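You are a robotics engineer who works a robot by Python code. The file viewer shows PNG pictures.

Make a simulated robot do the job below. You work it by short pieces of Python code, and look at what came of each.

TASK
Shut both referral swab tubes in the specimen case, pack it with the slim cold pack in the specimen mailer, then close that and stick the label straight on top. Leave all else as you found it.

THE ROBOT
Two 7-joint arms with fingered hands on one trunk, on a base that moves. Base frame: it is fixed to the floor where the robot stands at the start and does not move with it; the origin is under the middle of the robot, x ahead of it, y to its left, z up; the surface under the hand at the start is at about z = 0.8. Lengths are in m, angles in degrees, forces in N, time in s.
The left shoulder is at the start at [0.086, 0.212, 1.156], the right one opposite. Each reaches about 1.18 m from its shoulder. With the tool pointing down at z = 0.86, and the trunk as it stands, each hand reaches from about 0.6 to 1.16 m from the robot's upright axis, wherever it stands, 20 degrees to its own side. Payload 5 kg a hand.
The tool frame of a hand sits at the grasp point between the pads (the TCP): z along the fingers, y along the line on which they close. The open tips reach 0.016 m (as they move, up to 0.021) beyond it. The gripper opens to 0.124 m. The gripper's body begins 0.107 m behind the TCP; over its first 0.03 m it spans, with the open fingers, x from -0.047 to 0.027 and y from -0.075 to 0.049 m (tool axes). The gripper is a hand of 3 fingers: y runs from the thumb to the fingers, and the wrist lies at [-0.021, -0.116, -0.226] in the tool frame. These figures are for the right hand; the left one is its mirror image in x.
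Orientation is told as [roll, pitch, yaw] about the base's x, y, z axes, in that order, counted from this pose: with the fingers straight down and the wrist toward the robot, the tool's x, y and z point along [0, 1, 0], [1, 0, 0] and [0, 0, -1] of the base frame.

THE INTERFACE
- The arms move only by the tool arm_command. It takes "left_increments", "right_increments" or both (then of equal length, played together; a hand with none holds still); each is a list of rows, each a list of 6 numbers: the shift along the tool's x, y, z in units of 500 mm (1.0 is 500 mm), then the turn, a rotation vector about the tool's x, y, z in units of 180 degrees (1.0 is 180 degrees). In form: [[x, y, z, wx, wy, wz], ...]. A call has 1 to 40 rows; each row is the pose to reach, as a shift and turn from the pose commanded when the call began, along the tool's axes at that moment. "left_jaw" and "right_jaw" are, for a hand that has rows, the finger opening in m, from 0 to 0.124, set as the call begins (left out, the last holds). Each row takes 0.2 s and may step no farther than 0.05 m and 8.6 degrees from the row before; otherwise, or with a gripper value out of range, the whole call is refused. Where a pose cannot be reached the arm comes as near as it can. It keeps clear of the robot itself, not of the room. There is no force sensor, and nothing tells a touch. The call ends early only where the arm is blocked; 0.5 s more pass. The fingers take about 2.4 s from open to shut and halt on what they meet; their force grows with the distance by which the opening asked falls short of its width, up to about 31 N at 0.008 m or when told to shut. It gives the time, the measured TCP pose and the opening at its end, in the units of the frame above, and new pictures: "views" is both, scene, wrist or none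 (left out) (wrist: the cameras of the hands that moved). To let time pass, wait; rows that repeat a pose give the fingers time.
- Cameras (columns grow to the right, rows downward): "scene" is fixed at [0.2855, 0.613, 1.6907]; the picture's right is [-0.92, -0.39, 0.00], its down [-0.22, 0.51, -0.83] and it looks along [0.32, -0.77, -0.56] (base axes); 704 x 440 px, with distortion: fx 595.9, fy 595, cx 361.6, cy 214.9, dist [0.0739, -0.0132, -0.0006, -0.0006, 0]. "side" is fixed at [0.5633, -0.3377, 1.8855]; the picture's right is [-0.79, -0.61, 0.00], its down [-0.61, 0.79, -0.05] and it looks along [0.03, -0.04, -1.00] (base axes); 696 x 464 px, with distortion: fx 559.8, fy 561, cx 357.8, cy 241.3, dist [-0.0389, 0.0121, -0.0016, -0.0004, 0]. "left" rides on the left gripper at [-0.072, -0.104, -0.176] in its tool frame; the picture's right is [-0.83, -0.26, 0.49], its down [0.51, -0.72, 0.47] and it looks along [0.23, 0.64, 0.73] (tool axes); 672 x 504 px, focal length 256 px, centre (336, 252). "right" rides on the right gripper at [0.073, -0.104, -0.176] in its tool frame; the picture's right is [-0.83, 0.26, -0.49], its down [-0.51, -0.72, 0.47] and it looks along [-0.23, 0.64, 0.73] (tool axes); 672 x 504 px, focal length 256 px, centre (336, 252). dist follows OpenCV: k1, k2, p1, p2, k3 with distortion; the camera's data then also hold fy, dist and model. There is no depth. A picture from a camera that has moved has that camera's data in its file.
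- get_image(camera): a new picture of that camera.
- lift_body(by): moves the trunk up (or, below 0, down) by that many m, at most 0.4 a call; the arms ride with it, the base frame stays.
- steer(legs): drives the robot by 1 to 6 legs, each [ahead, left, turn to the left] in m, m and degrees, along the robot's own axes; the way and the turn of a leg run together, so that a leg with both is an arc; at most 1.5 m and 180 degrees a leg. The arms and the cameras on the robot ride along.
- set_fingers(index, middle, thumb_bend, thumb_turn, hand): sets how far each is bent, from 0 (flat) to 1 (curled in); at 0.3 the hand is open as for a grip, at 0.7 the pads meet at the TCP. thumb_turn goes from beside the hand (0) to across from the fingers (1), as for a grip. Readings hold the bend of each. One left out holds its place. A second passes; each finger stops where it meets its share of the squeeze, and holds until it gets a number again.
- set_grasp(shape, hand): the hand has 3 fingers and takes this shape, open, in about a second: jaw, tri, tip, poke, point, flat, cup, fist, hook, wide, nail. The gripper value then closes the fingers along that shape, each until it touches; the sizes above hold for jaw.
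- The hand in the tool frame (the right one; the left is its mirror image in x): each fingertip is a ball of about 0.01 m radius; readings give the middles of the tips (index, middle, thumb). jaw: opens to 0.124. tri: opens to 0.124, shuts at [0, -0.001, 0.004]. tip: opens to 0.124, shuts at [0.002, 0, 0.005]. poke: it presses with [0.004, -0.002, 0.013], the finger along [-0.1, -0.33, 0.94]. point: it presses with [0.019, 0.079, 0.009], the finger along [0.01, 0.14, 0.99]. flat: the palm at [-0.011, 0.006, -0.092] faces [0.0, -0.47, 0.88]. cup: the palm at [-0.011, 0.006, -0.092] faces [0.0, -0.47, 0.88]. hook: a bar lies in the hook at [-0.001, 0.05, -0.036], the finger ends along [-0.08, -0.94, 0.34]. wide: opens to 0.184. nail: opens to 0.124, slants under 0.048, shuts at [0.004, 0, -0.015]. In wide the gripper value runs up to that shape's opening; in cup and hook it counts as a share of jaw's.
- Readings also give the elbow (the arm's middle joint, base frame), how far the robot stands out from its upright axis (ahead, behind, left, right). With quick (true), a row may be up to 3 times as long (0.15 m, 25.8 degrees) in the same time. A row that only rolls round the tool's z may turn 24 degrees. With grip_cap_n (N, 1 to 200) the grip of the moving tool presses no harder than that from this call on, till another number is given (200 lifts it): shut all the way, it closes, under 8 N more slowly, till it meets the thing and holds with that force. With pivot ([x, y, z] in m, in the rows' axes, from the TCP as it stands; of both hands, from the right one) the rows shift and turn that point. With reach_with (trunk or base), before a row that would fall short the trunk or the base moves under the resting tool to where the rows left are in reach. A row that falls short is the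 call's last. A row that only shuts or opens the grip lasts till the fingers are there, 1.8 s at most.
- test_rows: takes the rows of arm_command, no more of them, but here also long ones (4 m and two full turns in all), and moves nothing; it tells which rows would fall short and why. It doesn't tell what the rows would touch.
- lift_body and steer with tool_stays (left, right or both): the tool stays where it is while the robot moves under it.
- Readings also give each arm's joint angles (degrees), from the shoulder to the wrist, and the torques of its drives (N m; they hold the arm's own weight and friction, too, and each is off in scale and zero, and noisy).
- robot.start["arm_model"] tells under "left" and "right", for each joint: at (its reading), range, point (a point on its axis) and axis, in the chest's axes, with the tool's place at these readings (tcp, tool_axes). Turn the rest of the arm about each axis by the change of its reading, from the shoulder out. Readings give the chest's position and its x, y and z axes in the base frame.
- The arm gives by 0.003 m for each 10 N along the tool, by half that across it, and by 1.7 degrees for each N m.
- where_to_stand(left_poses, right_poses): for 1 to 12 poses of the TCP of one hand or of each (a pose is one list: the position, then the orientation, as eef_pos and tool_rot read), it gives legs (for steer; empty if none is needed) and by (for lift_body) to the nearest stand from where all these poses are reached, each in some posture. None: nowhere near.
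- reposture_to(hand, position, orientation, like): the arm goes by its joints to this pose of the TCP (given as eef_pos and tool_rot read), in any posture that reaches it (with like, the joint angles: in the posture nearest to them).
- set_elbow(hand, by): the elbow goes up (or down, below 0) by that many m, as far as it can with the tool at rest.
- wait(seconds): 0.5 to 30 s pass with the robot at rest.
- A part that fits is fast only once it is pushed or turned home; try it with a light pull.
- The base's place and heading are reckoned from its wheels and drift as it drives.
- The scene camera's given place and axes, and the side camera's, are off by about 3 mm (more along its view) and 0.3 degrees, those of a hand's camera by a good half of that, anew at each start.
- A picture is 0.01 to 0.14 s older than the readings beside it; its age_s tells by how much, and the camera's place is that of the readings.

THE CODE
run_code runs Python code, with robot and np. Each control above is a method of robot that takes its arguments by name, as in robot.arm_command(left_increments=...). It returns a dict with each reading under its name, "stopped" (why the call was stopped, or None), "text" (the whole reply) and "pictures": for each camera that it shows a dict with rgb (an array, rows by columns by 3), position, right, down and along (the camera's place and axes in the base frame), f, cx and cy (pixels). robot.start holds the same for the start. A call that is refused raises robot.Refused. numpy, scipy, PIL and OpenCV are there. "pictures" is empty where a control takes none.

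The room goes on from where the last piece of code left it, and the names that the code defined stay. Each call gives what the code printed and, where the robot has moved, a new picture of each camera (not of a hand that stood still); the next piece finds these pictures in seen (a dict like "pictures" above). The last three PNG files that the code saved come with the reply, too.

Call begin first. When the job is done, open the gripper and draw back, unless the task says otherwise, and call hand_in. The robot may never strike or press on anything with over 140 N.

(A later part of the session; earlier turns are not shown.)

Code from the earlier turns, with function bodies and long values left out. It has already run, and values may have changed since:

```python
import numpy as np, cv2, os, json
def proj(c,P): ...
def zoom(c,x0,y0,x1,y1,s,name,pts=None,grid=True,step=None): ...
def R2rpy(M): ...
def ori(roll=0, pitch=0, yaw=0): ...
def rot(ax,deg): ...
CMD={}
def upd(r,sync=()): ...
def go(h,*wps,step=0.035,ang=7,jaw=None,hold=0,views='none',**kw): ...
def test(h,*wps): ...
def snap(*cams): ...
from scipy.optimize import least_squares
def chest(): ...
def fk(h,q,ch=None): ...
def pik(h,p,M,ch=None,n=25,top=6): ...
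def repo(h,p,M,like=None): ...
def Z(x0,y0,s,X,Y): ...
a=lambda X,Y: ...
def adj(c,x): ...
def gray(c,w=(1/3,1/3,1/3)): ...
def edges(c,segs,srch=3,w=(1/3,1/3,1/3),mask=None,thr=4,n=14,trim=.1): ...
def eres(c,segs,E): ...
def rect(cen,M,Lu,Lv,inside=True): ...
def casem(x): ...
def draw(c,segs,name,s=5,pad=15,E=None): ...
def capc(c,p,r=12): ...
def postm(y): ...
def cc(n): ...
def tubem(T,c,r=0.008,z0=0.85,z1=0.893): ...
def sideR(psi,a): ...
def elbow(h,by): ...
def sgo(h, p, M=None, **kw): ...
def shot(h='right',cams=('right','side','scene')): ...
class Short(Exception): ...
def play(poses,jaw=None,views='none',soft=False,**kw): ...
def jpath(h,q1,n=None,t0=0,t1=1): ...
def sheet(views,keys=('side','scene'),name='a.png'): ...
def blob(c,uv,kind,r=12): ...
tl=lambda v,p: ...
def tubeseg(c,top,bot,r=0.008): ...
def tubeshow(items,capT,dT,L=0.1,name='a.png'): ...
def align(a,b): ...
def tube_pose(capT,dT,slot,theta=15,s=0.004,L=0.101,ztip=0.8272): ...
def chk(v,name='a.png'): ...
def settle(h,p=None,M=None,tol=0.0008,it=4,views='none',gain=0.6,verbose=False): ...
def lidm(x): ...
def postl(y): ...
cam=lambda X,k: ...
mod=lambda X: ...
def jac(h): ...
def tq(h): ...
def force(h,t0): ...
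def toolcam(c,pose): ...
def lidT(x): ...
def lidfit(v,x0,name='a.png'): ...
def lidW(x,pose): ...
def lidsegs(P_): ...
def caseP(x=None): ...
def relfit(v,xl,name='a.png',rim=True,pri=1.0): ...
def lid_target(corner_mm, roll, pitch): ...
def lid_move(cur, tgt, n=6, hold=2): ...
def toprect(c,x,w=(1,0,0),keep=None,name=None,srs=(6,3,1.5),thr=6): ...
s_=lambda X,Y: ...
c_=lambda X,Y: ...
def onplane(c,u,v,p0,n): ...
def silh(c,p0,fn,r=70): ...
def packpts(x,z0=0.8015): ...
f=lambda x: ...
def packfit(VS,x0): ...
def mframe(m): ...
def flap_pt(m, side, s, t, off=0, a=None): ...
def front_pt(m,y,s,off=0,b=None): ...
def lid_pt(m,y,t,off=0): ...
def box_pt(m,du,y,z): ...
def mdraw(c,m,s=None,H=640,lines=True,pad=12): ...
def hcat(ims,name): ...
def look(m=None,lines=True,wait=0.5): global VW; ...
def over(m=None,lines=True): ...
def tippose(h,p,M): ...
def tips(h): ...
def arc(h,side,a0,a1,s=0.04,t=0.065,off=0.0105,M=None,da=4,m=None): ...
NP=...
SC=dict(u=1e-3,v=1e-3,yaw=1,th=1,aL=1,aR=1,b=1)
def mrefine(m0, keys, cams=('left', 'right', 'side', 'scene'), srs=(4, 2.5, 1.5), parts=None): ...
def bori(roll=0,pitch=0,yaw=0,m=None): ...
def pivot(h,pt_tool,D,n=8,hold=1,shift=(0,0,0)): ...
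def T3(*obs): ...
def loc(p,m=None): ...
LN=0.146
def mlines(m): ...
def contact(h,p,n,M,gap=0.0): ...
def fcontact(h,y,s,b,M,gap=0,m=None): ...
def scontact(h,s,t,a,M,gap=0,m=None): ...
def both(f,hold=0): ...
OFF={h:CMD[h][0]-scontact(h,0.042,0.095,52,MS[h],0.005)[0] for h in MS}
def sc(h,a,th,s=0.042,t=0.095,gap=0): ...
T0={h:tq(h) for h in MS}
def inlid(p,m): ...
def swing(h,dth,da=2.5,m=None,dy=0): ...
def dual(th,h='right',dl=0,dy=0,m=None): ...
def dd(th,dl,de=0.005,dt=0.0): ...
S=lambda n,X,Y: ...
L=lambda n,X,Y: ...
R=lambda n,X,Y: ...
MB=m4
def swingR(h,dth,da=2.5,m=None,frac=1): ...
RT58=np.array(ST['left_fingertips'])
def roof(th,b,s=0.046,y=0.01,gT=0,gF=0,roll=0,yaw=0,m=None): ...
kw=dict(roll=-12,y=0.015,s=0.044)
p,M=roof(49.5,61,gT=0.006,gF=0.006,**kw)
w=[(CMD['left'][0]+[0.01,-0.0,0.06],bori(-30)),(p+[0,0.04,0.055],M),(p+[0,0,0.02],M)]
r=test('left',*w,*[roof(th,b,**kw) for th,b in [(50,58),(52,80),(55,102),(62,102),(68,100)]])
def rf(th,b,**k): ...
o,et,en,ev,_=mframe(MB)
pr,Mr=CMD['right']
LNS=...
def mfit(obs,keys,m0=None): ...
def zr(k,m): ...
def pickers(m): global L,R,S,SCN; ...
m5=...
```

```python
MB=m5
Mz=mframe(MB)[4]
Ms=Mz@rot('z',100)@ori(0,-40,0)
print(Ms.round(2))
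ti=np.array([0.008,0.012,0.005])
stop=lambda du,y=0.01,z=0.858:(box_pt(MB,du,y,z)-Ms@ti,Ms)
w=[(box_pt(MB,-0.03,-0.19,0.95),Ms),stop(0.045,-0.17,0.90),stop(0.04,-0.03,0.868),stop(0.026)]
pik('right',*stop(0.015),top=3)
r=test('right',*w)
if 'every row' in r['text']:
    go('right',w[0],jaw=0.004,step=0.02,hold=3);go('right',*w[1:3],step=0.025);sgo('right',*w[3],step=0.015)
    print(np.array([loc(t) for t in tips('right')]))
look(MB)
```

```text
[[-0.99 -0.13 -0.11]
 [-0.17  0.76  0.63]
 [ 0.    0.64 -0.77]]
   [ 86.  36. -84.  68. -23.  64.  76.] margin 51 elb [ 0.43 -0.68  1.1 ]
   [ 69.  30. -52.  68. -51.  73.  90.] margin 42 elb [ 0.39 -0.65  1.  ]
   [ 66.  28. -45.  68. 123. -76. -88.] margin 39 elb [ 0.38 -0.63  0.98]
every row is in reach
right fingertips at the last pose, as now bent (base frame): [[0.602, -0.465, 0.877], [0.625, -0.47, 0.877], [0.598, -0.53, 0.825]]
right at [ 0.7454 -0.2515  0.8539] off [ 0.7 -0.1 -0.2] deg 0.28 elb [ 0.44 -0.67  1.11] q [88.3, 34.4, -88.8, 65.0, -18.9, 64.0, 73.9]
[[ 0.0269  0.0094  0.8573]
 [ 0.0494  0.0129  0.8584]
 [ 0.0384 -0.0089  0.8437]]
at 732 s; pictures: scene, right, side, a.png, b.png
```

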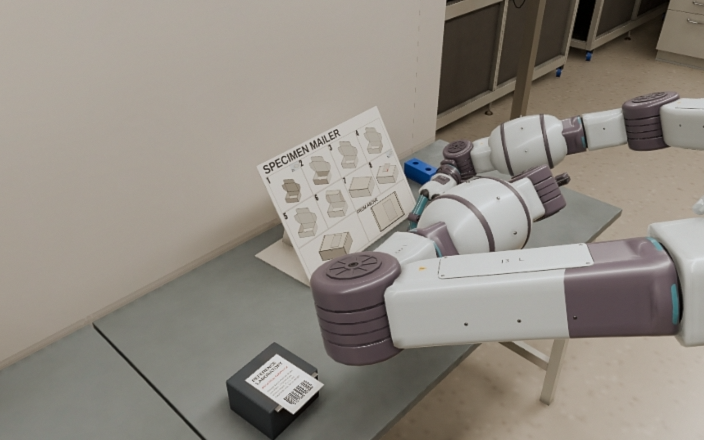

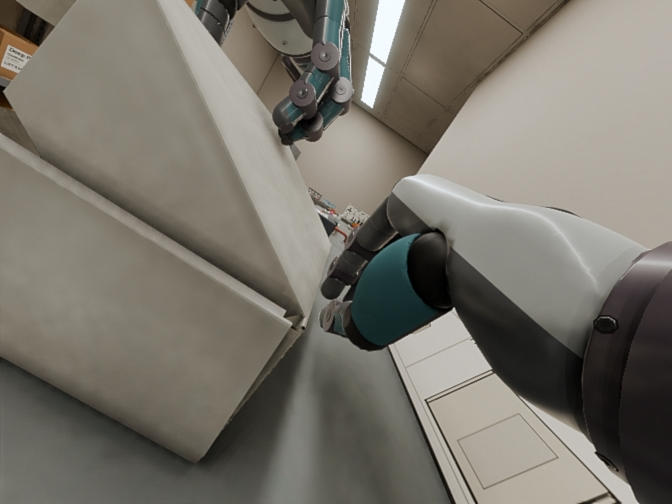

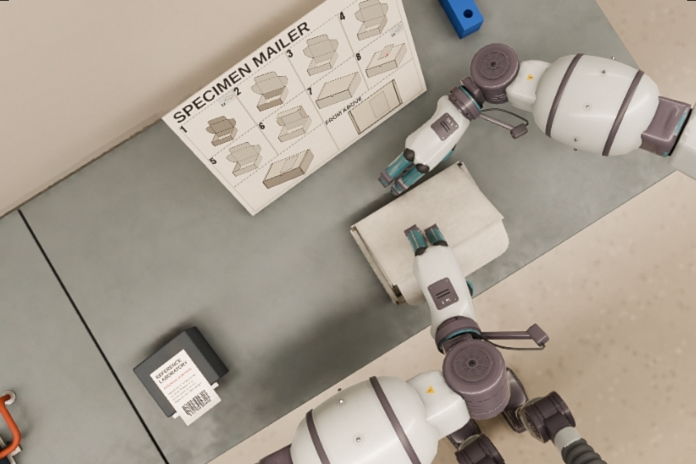

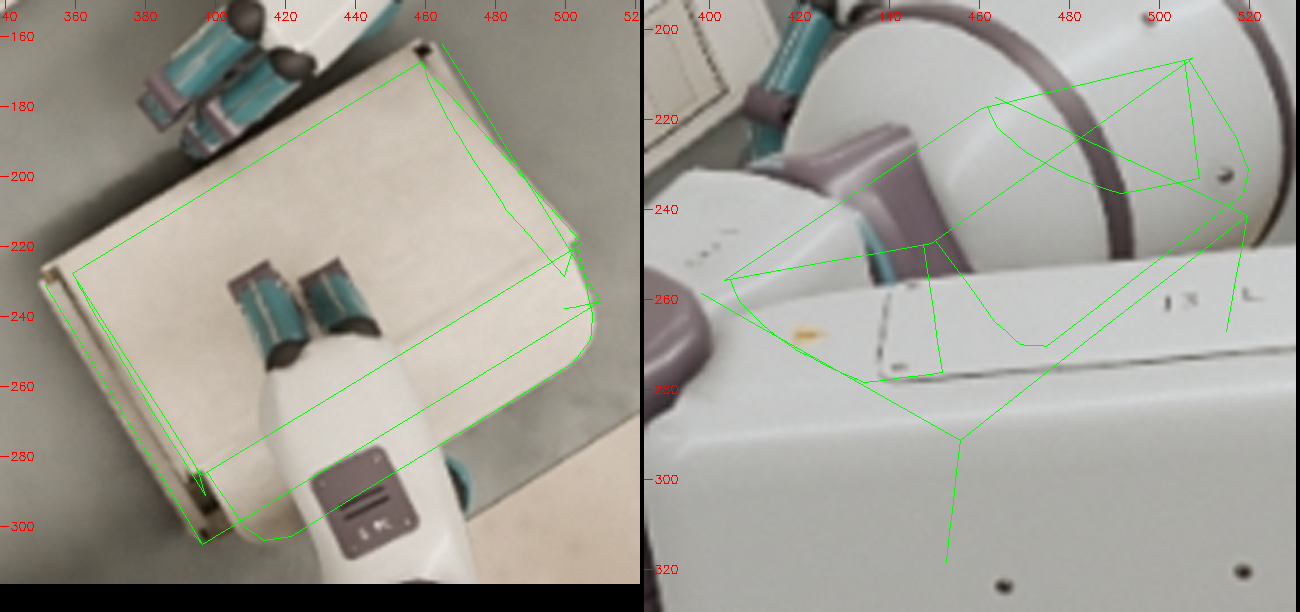

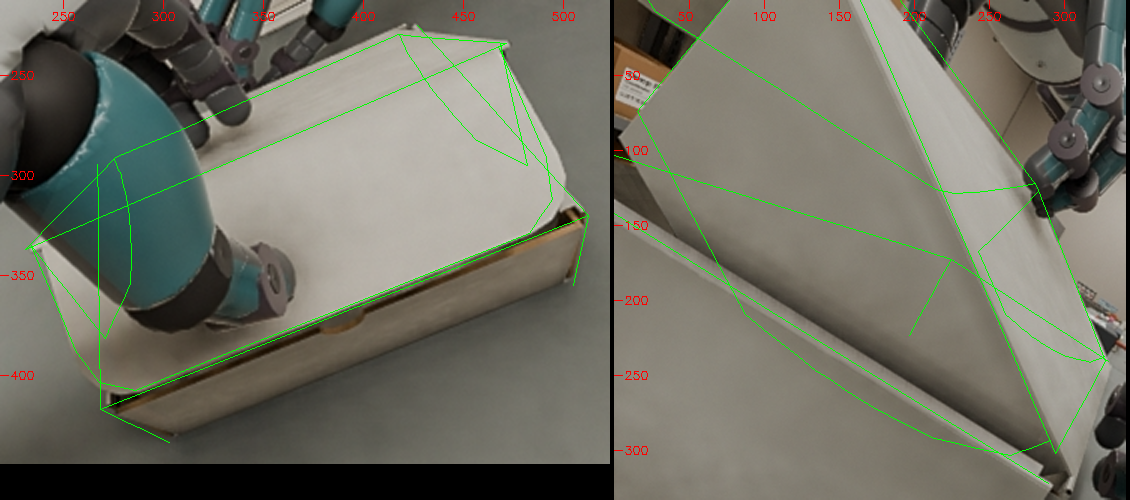

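```python
ev=mframe(MB)[3];eu=mframe(MB)[4][:,0]
go('right',(CMD['right'][0]-0.012*eu,CMD['right'][1]),step=0.004,hold=1)
kw['s']=0.045
print(loc(CMD['left'][0]),loc(rf(54,81)[0]),R2rpy(CMD['left'][1]),R2rpy(rf(54,81)[1]))
play({'left':[rf(th,b) for th,b in zip(np.linspace(54,55,10),np.linspace(82,104,10))]+[rf(55,104)]})
print(force('left',T0['left']))
mv=dict(MB,th=55,b=100);look(mv);pickers(mv)
print(np.array([inlid(t,mv) for t in tips('left')]))
```

```text
[-0.1197  0.017   0.9496] [-0.1199  0.0166  0.9499] [-12.      -9.727   -0.4017] [-12.     -10.2924  -0.3087]
[-3.2443  0.4245  1.7054]
(np.int64(339), np.int64(150), 3.5, 644) (np.int64(386), np.int64(195), 4.5, 656) (np.int64(208), np.int64(218), 2.0, 668) (np.int64(0), np.int64(0), 1.5, 524)
[[-0.0151  0.0073  0.0993]
 [-0.0123  0.0303  0.0967]
 [ 0.0464  0.0159  0.149 ]]
at 736 s; pictures: scene, right, left, side, a.png, b.png
```

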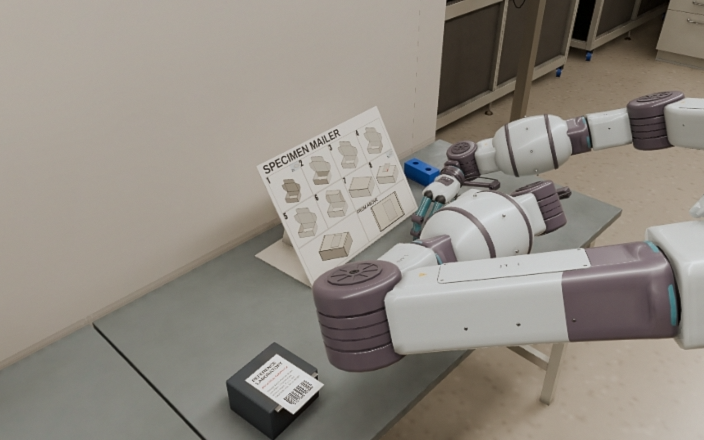

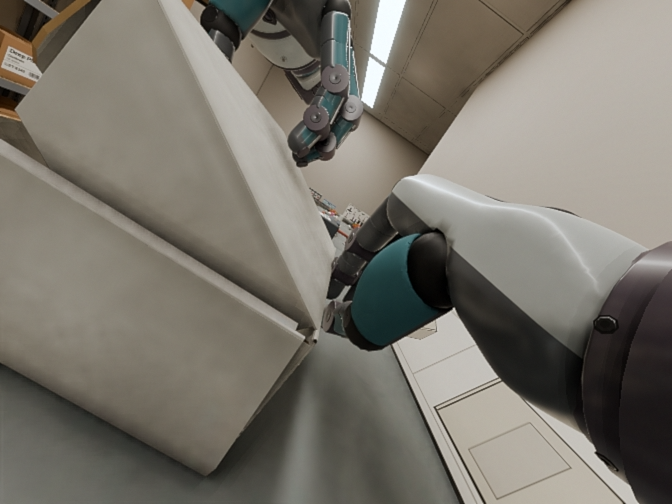

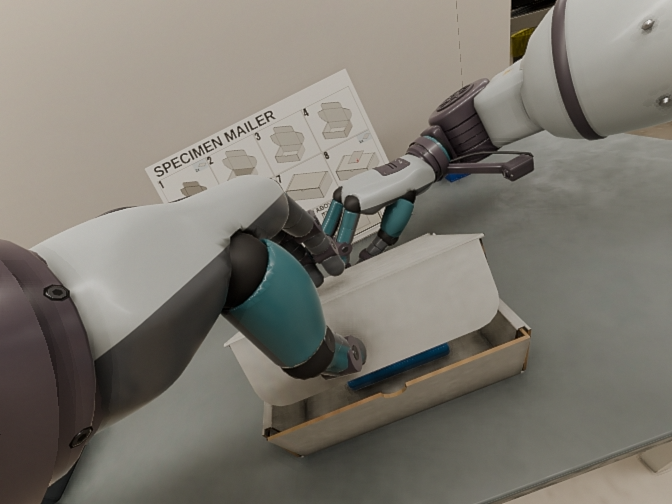

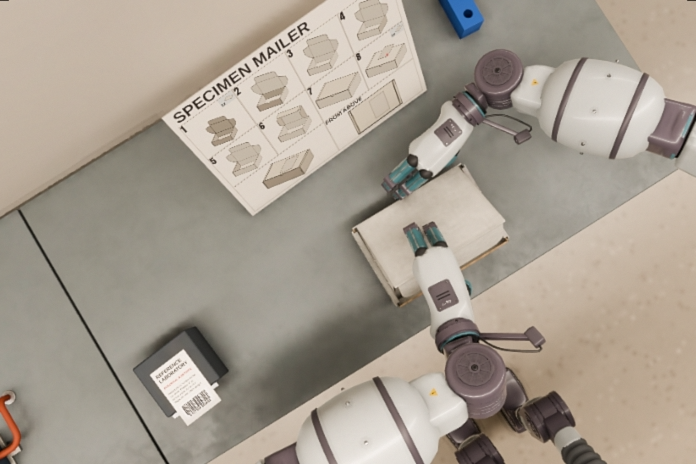

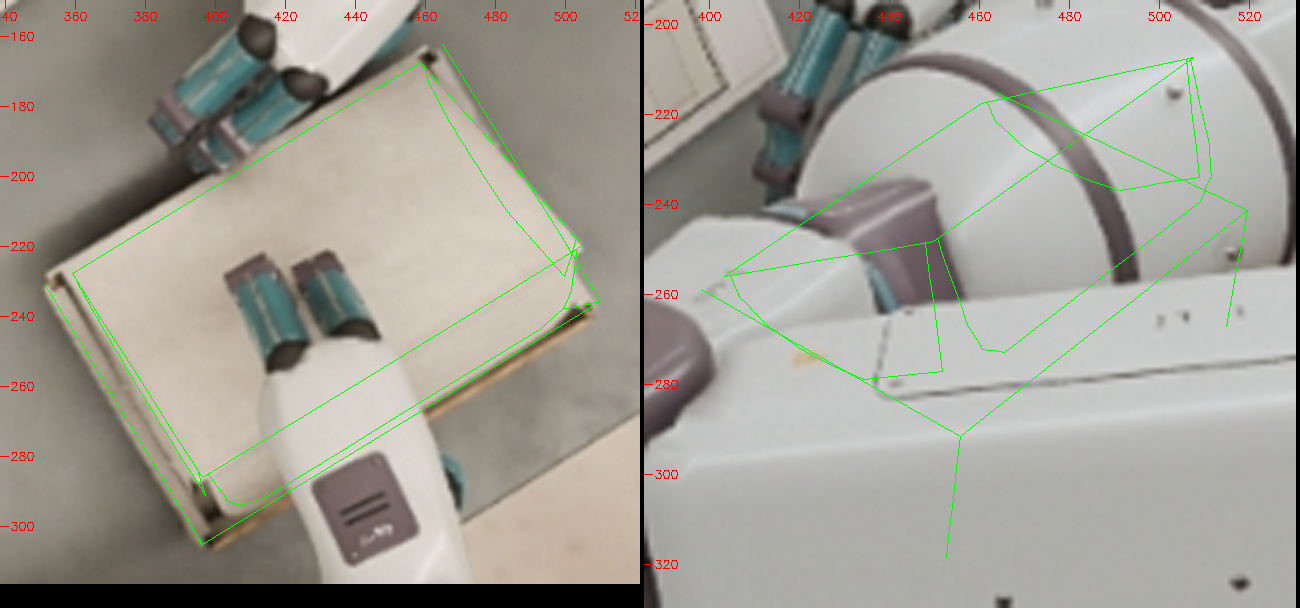

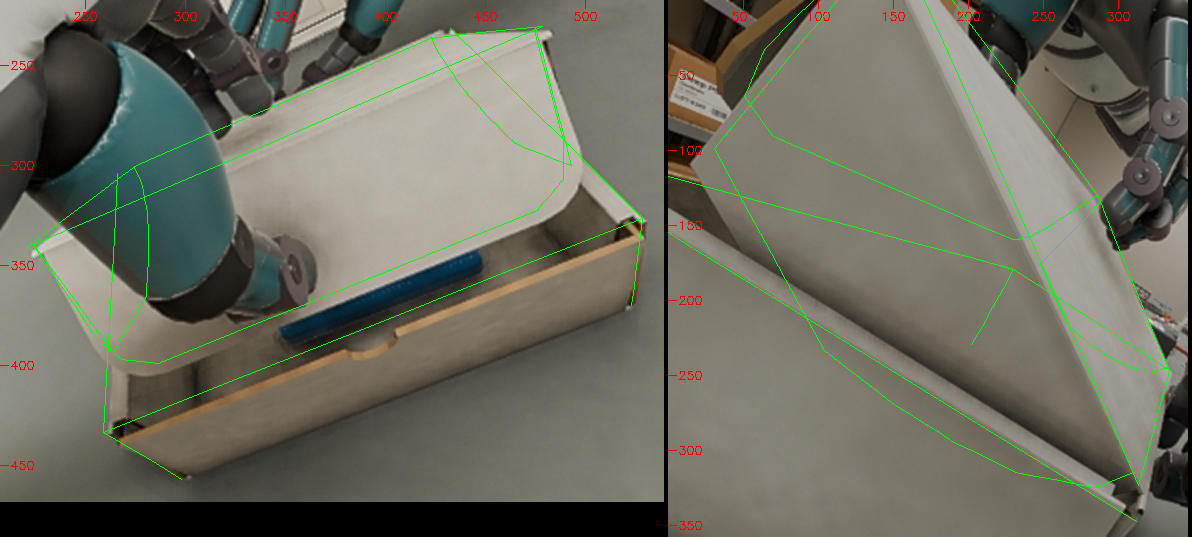

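```python
SC['wd']=0.001;MB.setdefault('wd',0.157)
LNS['wall']=lambda m:(box_pt(m,-m['wd'],0.115,0.877),box_pt(m,-m['wd'],-0.115,0.877))
m5=mfit([L('lL',34,256),L('lR',551,35),L('FL',108,430),L('FR',645,221),L('tip',165,374),L('tip',535,229),S('RL',45,283),S('lL',195,487),S('lR',579,243),S('FL',200,545),S('FR',595,298),S('tip',255,510),S('tip',545,335),R('tR',692,163),R('RR',1132,515),
  L('wall',200,404),L('wall',560,258),S('wall',260,521),S('wall',520,358)],['u','v','yaw','th','b','fw','wd'],dict(mv,wd=0.157))
def tipr(m): 
    q=loc(front_pt(m,0,m['fw']),m);return q,np.hypot(q[0],q[2]-0.878)
print(tipr(m5));print(np.array([inlid(t,m5) for t in tips('left')]))
hcat([zoom(VW['side'],385,215,520,315,7,None),zoom(VW['left'],440,220,545,390,5,None)],'a.png')
```

```text
{'u': 0.7084, 'v': -0.2518, 'yaw': -0.5847, 'th': 57.0343, 'aL': 89, 'aR': 89, 'b': 97.4604, 'fw': 0.0679, 'wd': 0.1576} [ 0.  1.  0.  2. -2.  0.  1. -1. -0.  0.  1.  0.  3. -2.  2.  2.  1. -0.  2.  1. -0.  0.  4. -1.  0.  5.  1. -2.  1. -0.]
(array([-0.1517, -0.    ,  0.8962]), np.float64(0.15280600779591588))
[[-0.0188  0.0084  0.0986]
 [-0.0158  0.0314  0.0961]
 [ 0.041   0.0167  0.1504]]
at 736 s; pictures: a.png
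```

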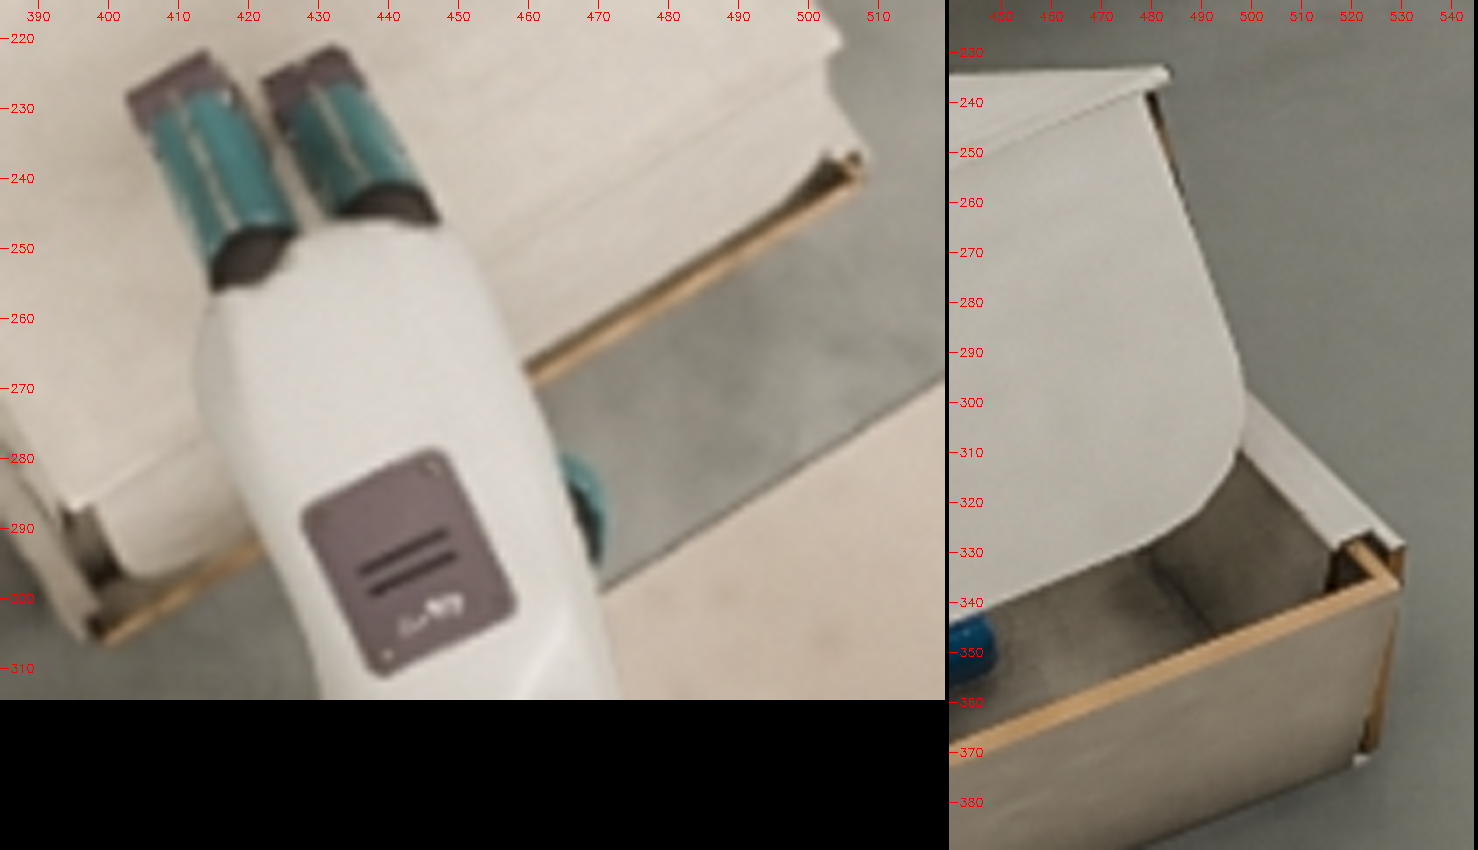

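```python
MB=m5
o,et,en,ev,_=mframe(MB)
go('left',(CMD['left'][0]-et*0.001,CMD['left'][1]),hold=0)
ps=swingR('left',10,1.25)
play({'left':ps+[ps[-1]]})
print(force('left',T0['left']))
mv=dict(MB,th=66,b=98);look(mv);pickers(mv)
print(np.array([inlid(t,mv) for t in tips('left')]),loc(tips('left')[2]))
```

```text
[ 6.7113 -5.4575 -5.3711]
(np.int64(340), np.int64(150), 3.5, 641) (np.int64(386), np.int64(202), 5.0, 734) (np.int64(210), np.int64(218), 2.0, 684) (np.int64(0), np.int64(0), 1.5, 524)
[[-0.0174  0.009   0.097 ]
 [-0.0144  0.032   0.0945]
 [ 0.0421  0.0169  0.1489]] [-0.1532  0.0169  0.9001]
at 740 s; pictures: scene, left, side, a.png, b.png
```

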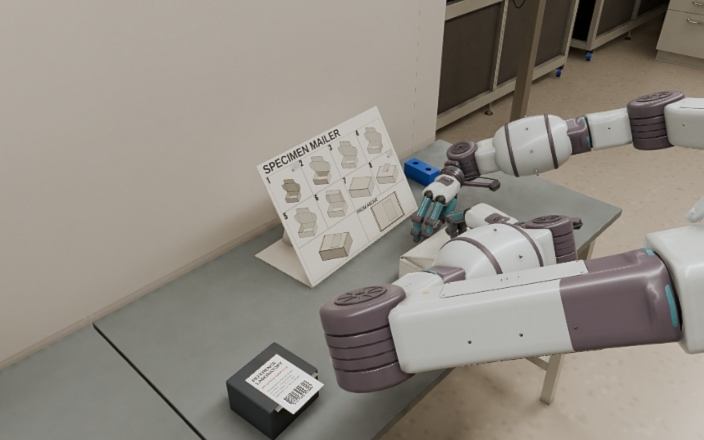

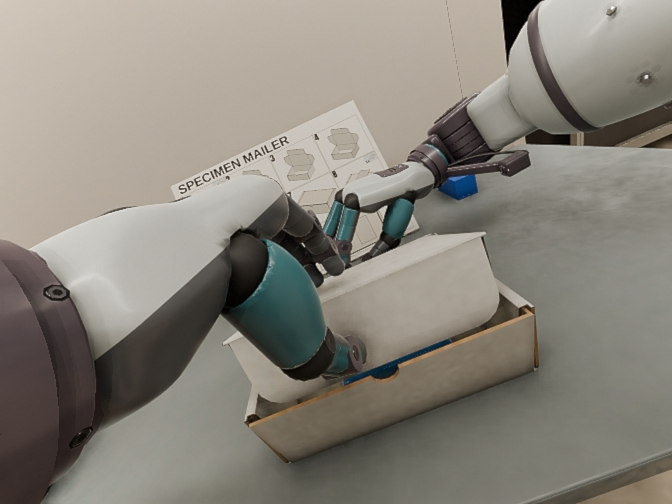

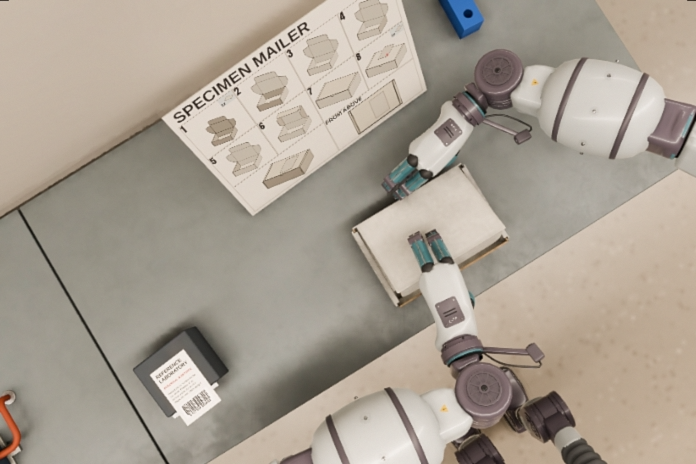

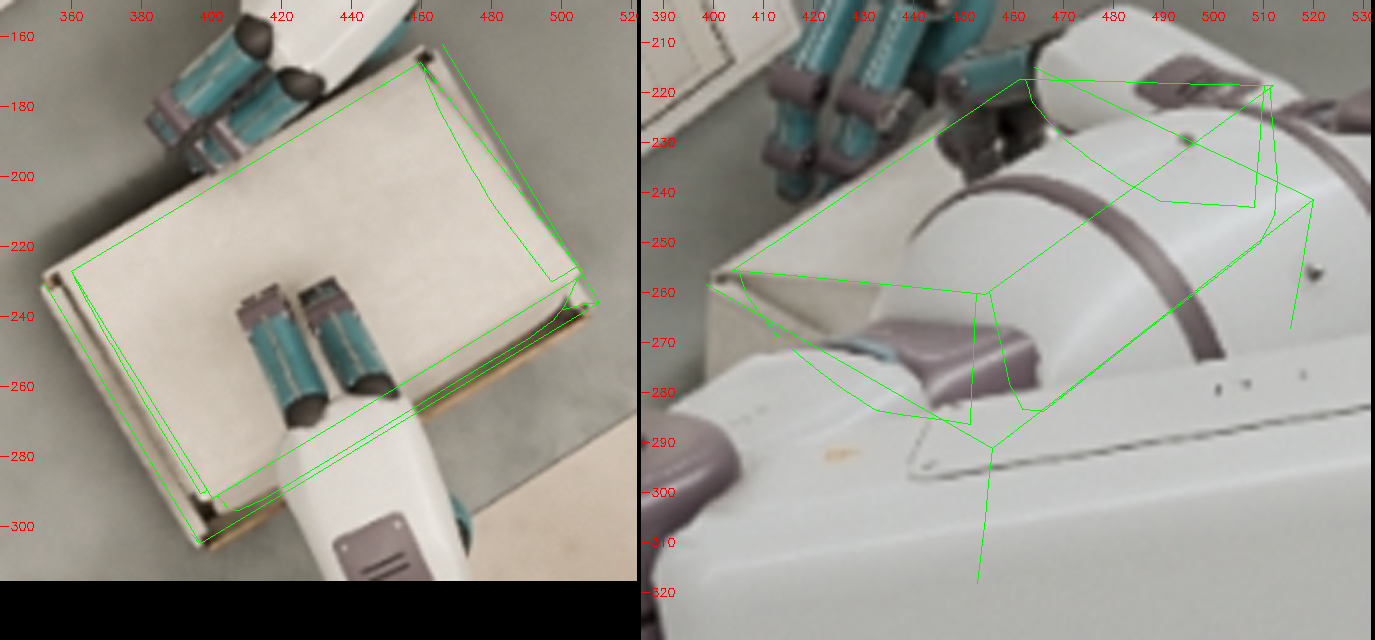

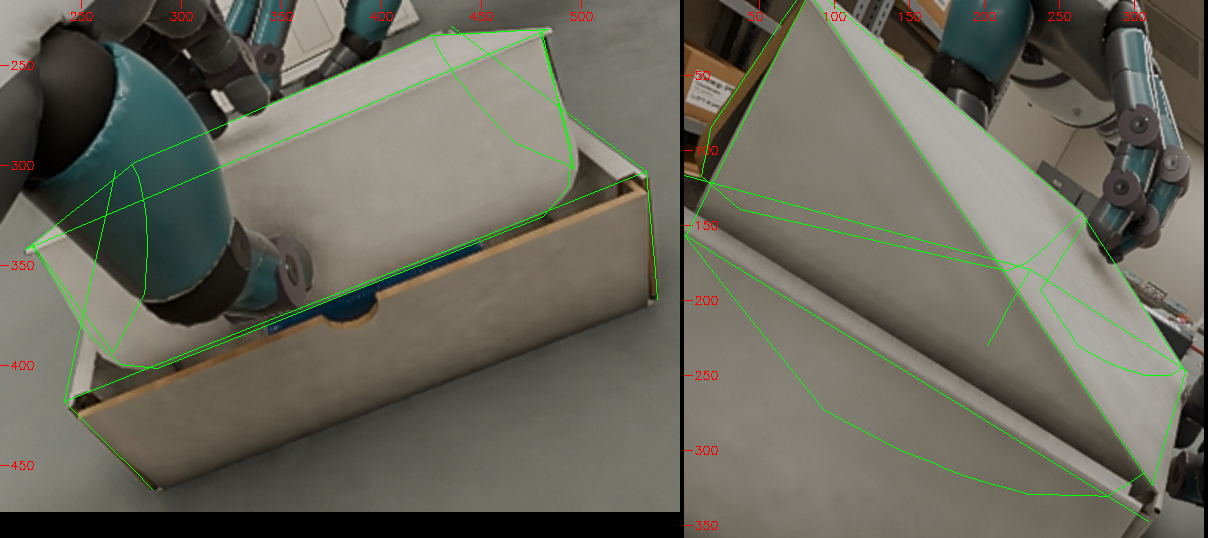

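```python
print(loc(CMD['left'][0]),R2rpy(CMD['left'][1]))
for b in(100,102,104): print(b,loc(rf(66,b,s=0.042,gF=0.002)[0]),R2rpy(rf(66,b,s=0.042,gF=0.002)[1]))
n=7
ps=[rf(th,102,s=s,gF=g) for th,s,g in zip(np.linspace(66.5,73,n),np.linspace(0.041,0.031,n),np.linspace(0.002,0,n))]
print([loc(p+M@RT58[2]).round(3) for p,M in ps[::3]])
play({'left':ps+[ps[-1]]})
ps=[rf(73.5,95,s=0.029,gT=g) for g in np.linspace(-0.002,0.008,5)]
play({'left':ps+[ps[-1]]})
mv=dict(MB,th=73,b=95);look(mv);pickers(mv)
print(np.array([inlid(t,mv) for t in tips('left')]),loc(tips('left')[2]))
```

```text
[-0.1168  0.0176  0.9166] [-12.0529 -25.1208  -0.2904]
100 [-0.1206  0.0166  0.9187] [-12.     -24.9996  -0.5847]
102 [-0.1193  0.0166  0.918 ] [-12.     -25.1165  -0.5847]
104 [-0.118   0.0166  0.9174] [-12.     -25.1793  -0.5847]
[array([-0.154,  0.016,  0.897]), array([-0.154,  0.016,  0.893]), array([-0.154,  0.016,  0.89 ])]
(np.int64(340), np.int64(150), 3.5, 641) (np.int64(386), np.int64(202), 5.0, 734) (np.int64(219), np.int64(202), 2.0, 622) (np.int64(0), np.int64(3), 1.5, 524)
[[-0.0141  0.0084  0.101 ]
 [-0.011   0.0303  0.0976]
 [ 0.0313  0.0166  0.1643]] [-0.1663  0.0166  0.8961]
at 744 s; pictures: scene, left, side, a.png, b.png
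```

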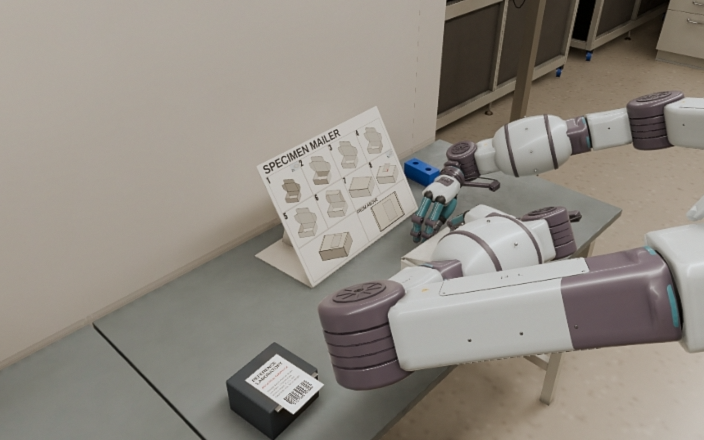

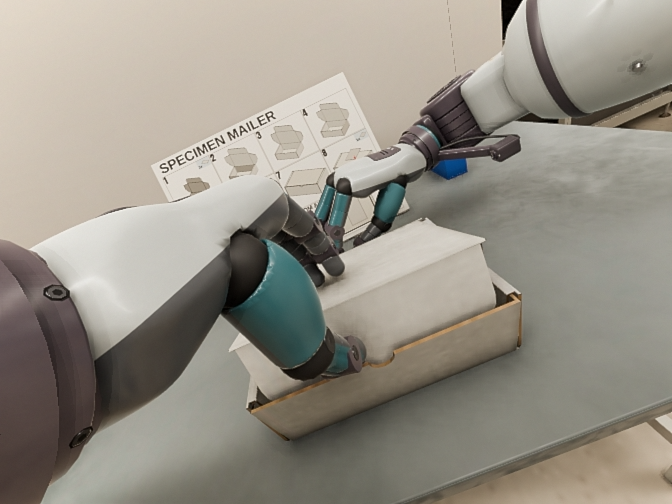

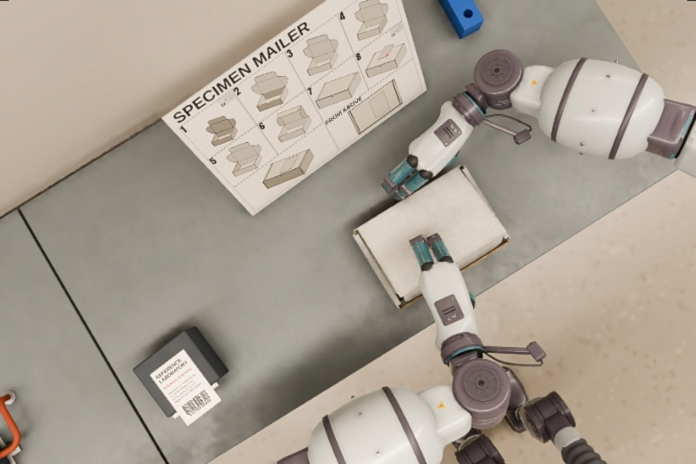

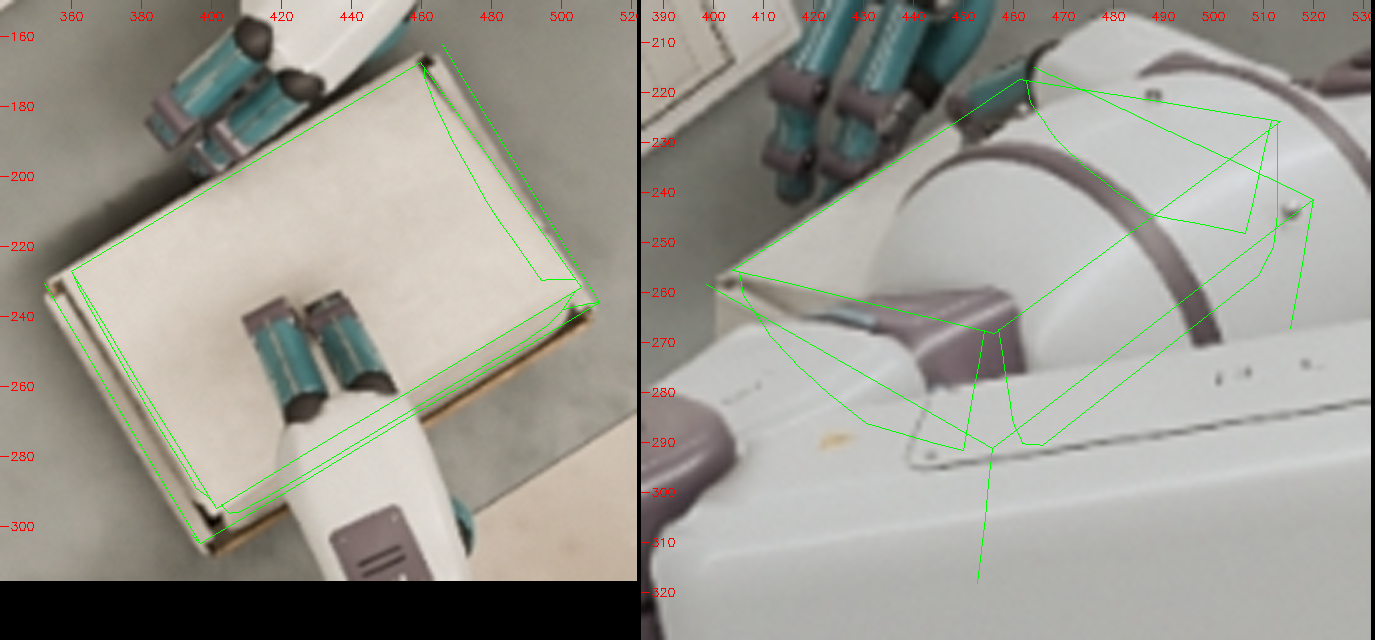

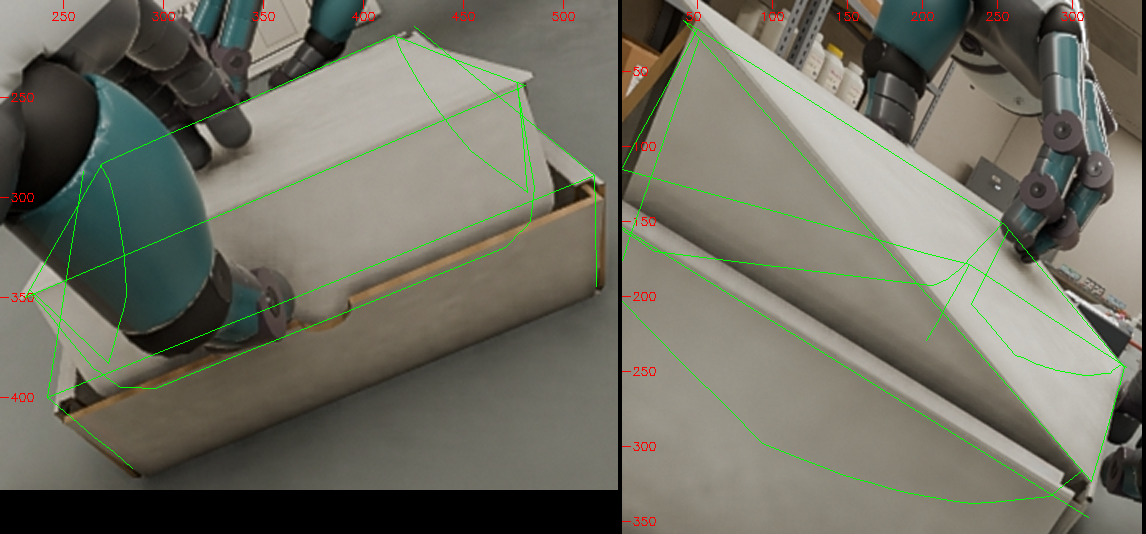

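```python
MB['u']-=0.002
def pl(th,pitch,t=0.10,y=0.03,off=0.011,roll=-12):
    m=dict(MB,th=th);M=mframe(m)[4]@rot('y',pitch)@ori(roll);return (lid_pt(m,y,t,off)-M@RT58[1]+OFF['left'],M)
print(loc(CMD['left'][0]),R2rpy(CMD['left'][1]),loc(pl(73.5,-19,0.096)[0]))
ps=[pl(th,pi,t) for th,pi,t in zip(np.linspace(73.5,80,8),np.linspace(-17,10,8),np.linspace(0.096,0.104,8))]
ps+=[pl(th,pi,0.104) for th,pi in zip(np.linspace(81.5,90,7),np.linspace(11,14,7))]
print([loc(p+M@RT58[2]).round(3) for p,M in ps[::3]])
play({'left':ps+[ps[-1]]})
print(force('left',T0['left']))
mv=dict(MB,th=88,b=88);look(mv);pickers(mv)
print(np.array([loc(t) for t in tips('left')]))
```

```text
[-0.1268  0.0166  0.9104] [-12.     -18.908   -0.5847] [-0.1299  0.0157  0.9102]
[array([-0.167,  0.015,  0.896]), array([-0.174,  0.015,  0.908]), array([-0.178,  0.015,  0.921]), array([-0.18 ,  0.015,  0.921]), array([-0.18 ,  0.015,  0.916])]
[0.5076 0.1203 0.9153]
(np.int64(340), np.int64(151), 3.5, 644) (np.int64(387), np.int64(203), 5.0, 729) (np.int64(209), np.int64(137), 2.5, 729) (np.int64(0), np.int64(70), 2.0, 696)
[[-0.1045  0.0056  0.8947]
 [-0.1054  0.0286  0.8902]
 [-0.18    0.0138  0.9136]]
at 748 s; pictures: scene, left, side, a.png, b.png
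```

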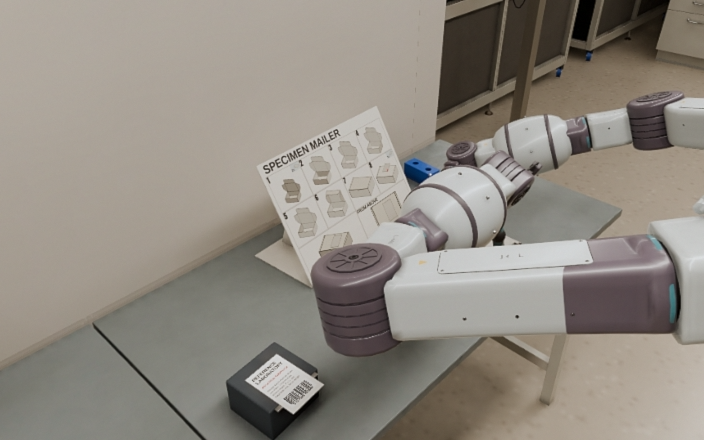

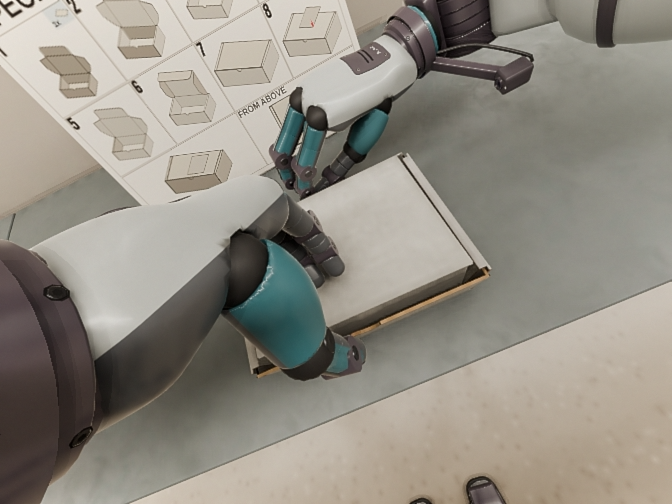

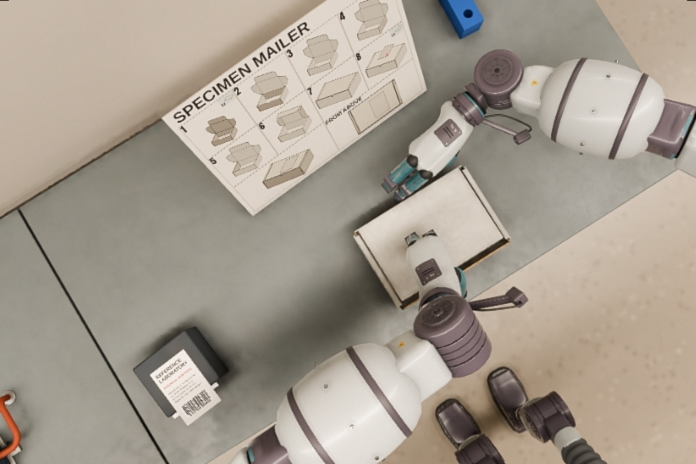

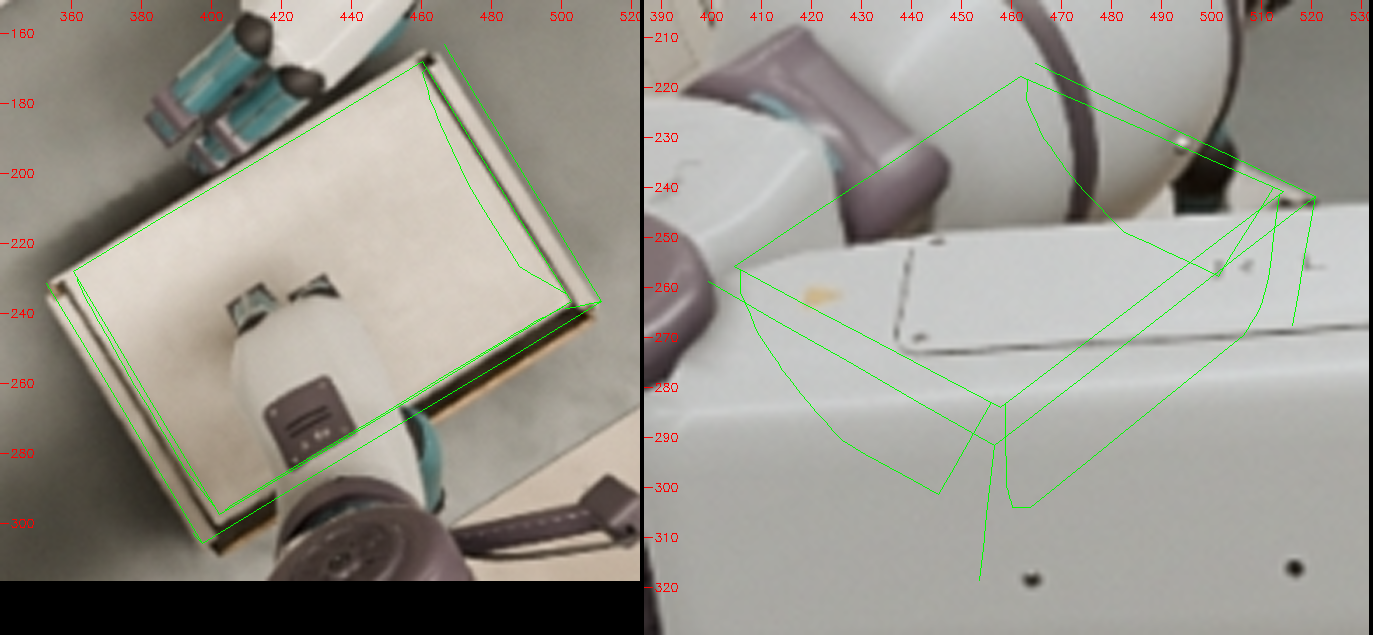

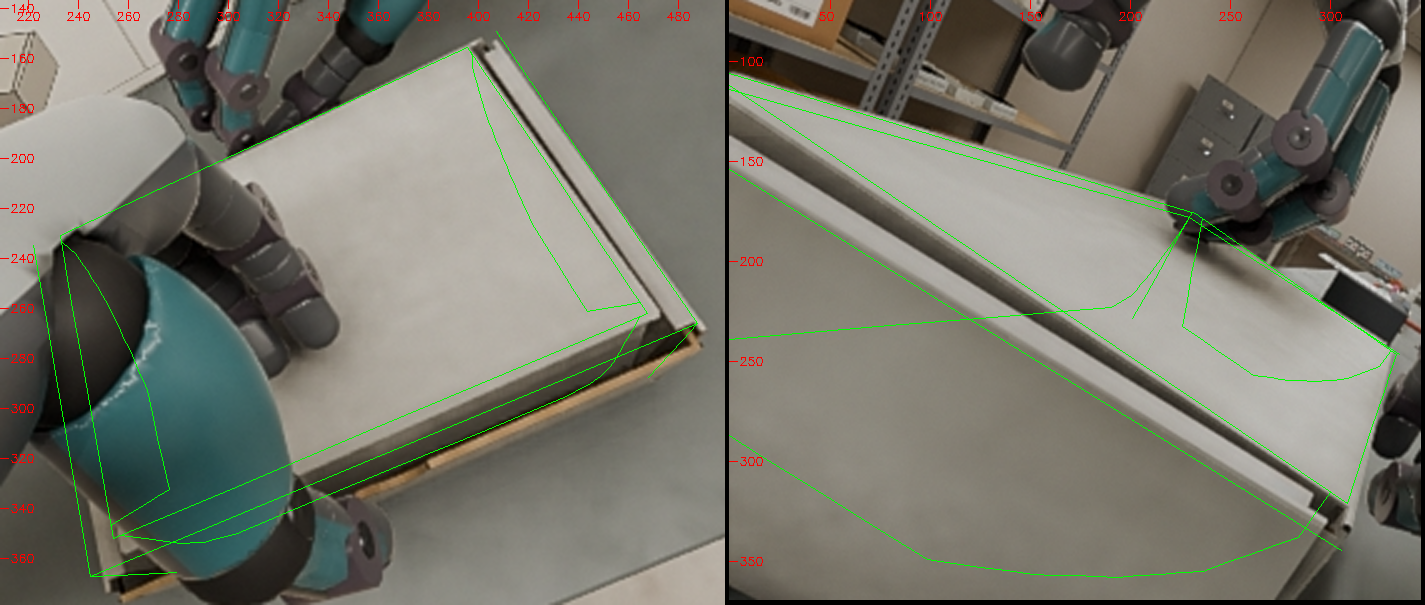

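```python
t1=tq('left')
for dz in (0.002,0.002,0.002):
    go('left',(CMD['left'][0]-[0,0,dz],CMD['left'][1]),hold=1);F=force('left',t1);print(F,loc(tips('left')[1]))
    if F[2]>10:break
upd(robot.wait(seconds=3))
snap('right');c0=cc('right')
go('left',(CMD['left'][0]+[0,0,0.022],CMD['left'][1]),step=0.004,hold=1)
go('left',(CMD['left'][0]+[0,0,0.02],CMD['left'][1]),step=0.01,hold=1)
mv=dict(MB,th=90,b=88);look(mv,wait=2);pickers(mv)
hcat([mdraw(c0,mv),mdraw(VW['right'],mv)],'c.png')
```

```text
[-0.3942 -0.3305  2.4647] [-0.1071  0.0308  0.8892]
[ 1.2382  0.0019 -1.0106] [-0.1072  0.0311  0.8871]
[-0.309   0.3223  1.7578] [-0.1053  0.0293  0.8854]
(np.int64(340), np.int64(151), 3.5, 644) (np.int64(387), np.int64(203), 5.0, 729) (np.int64(226), np.int64(157), 2.5, 664) (np.int64(0), np.int64(70), 2.0, 696)
at 757 s; pictures: scene, left, side, a.png, b.png, c.png
```

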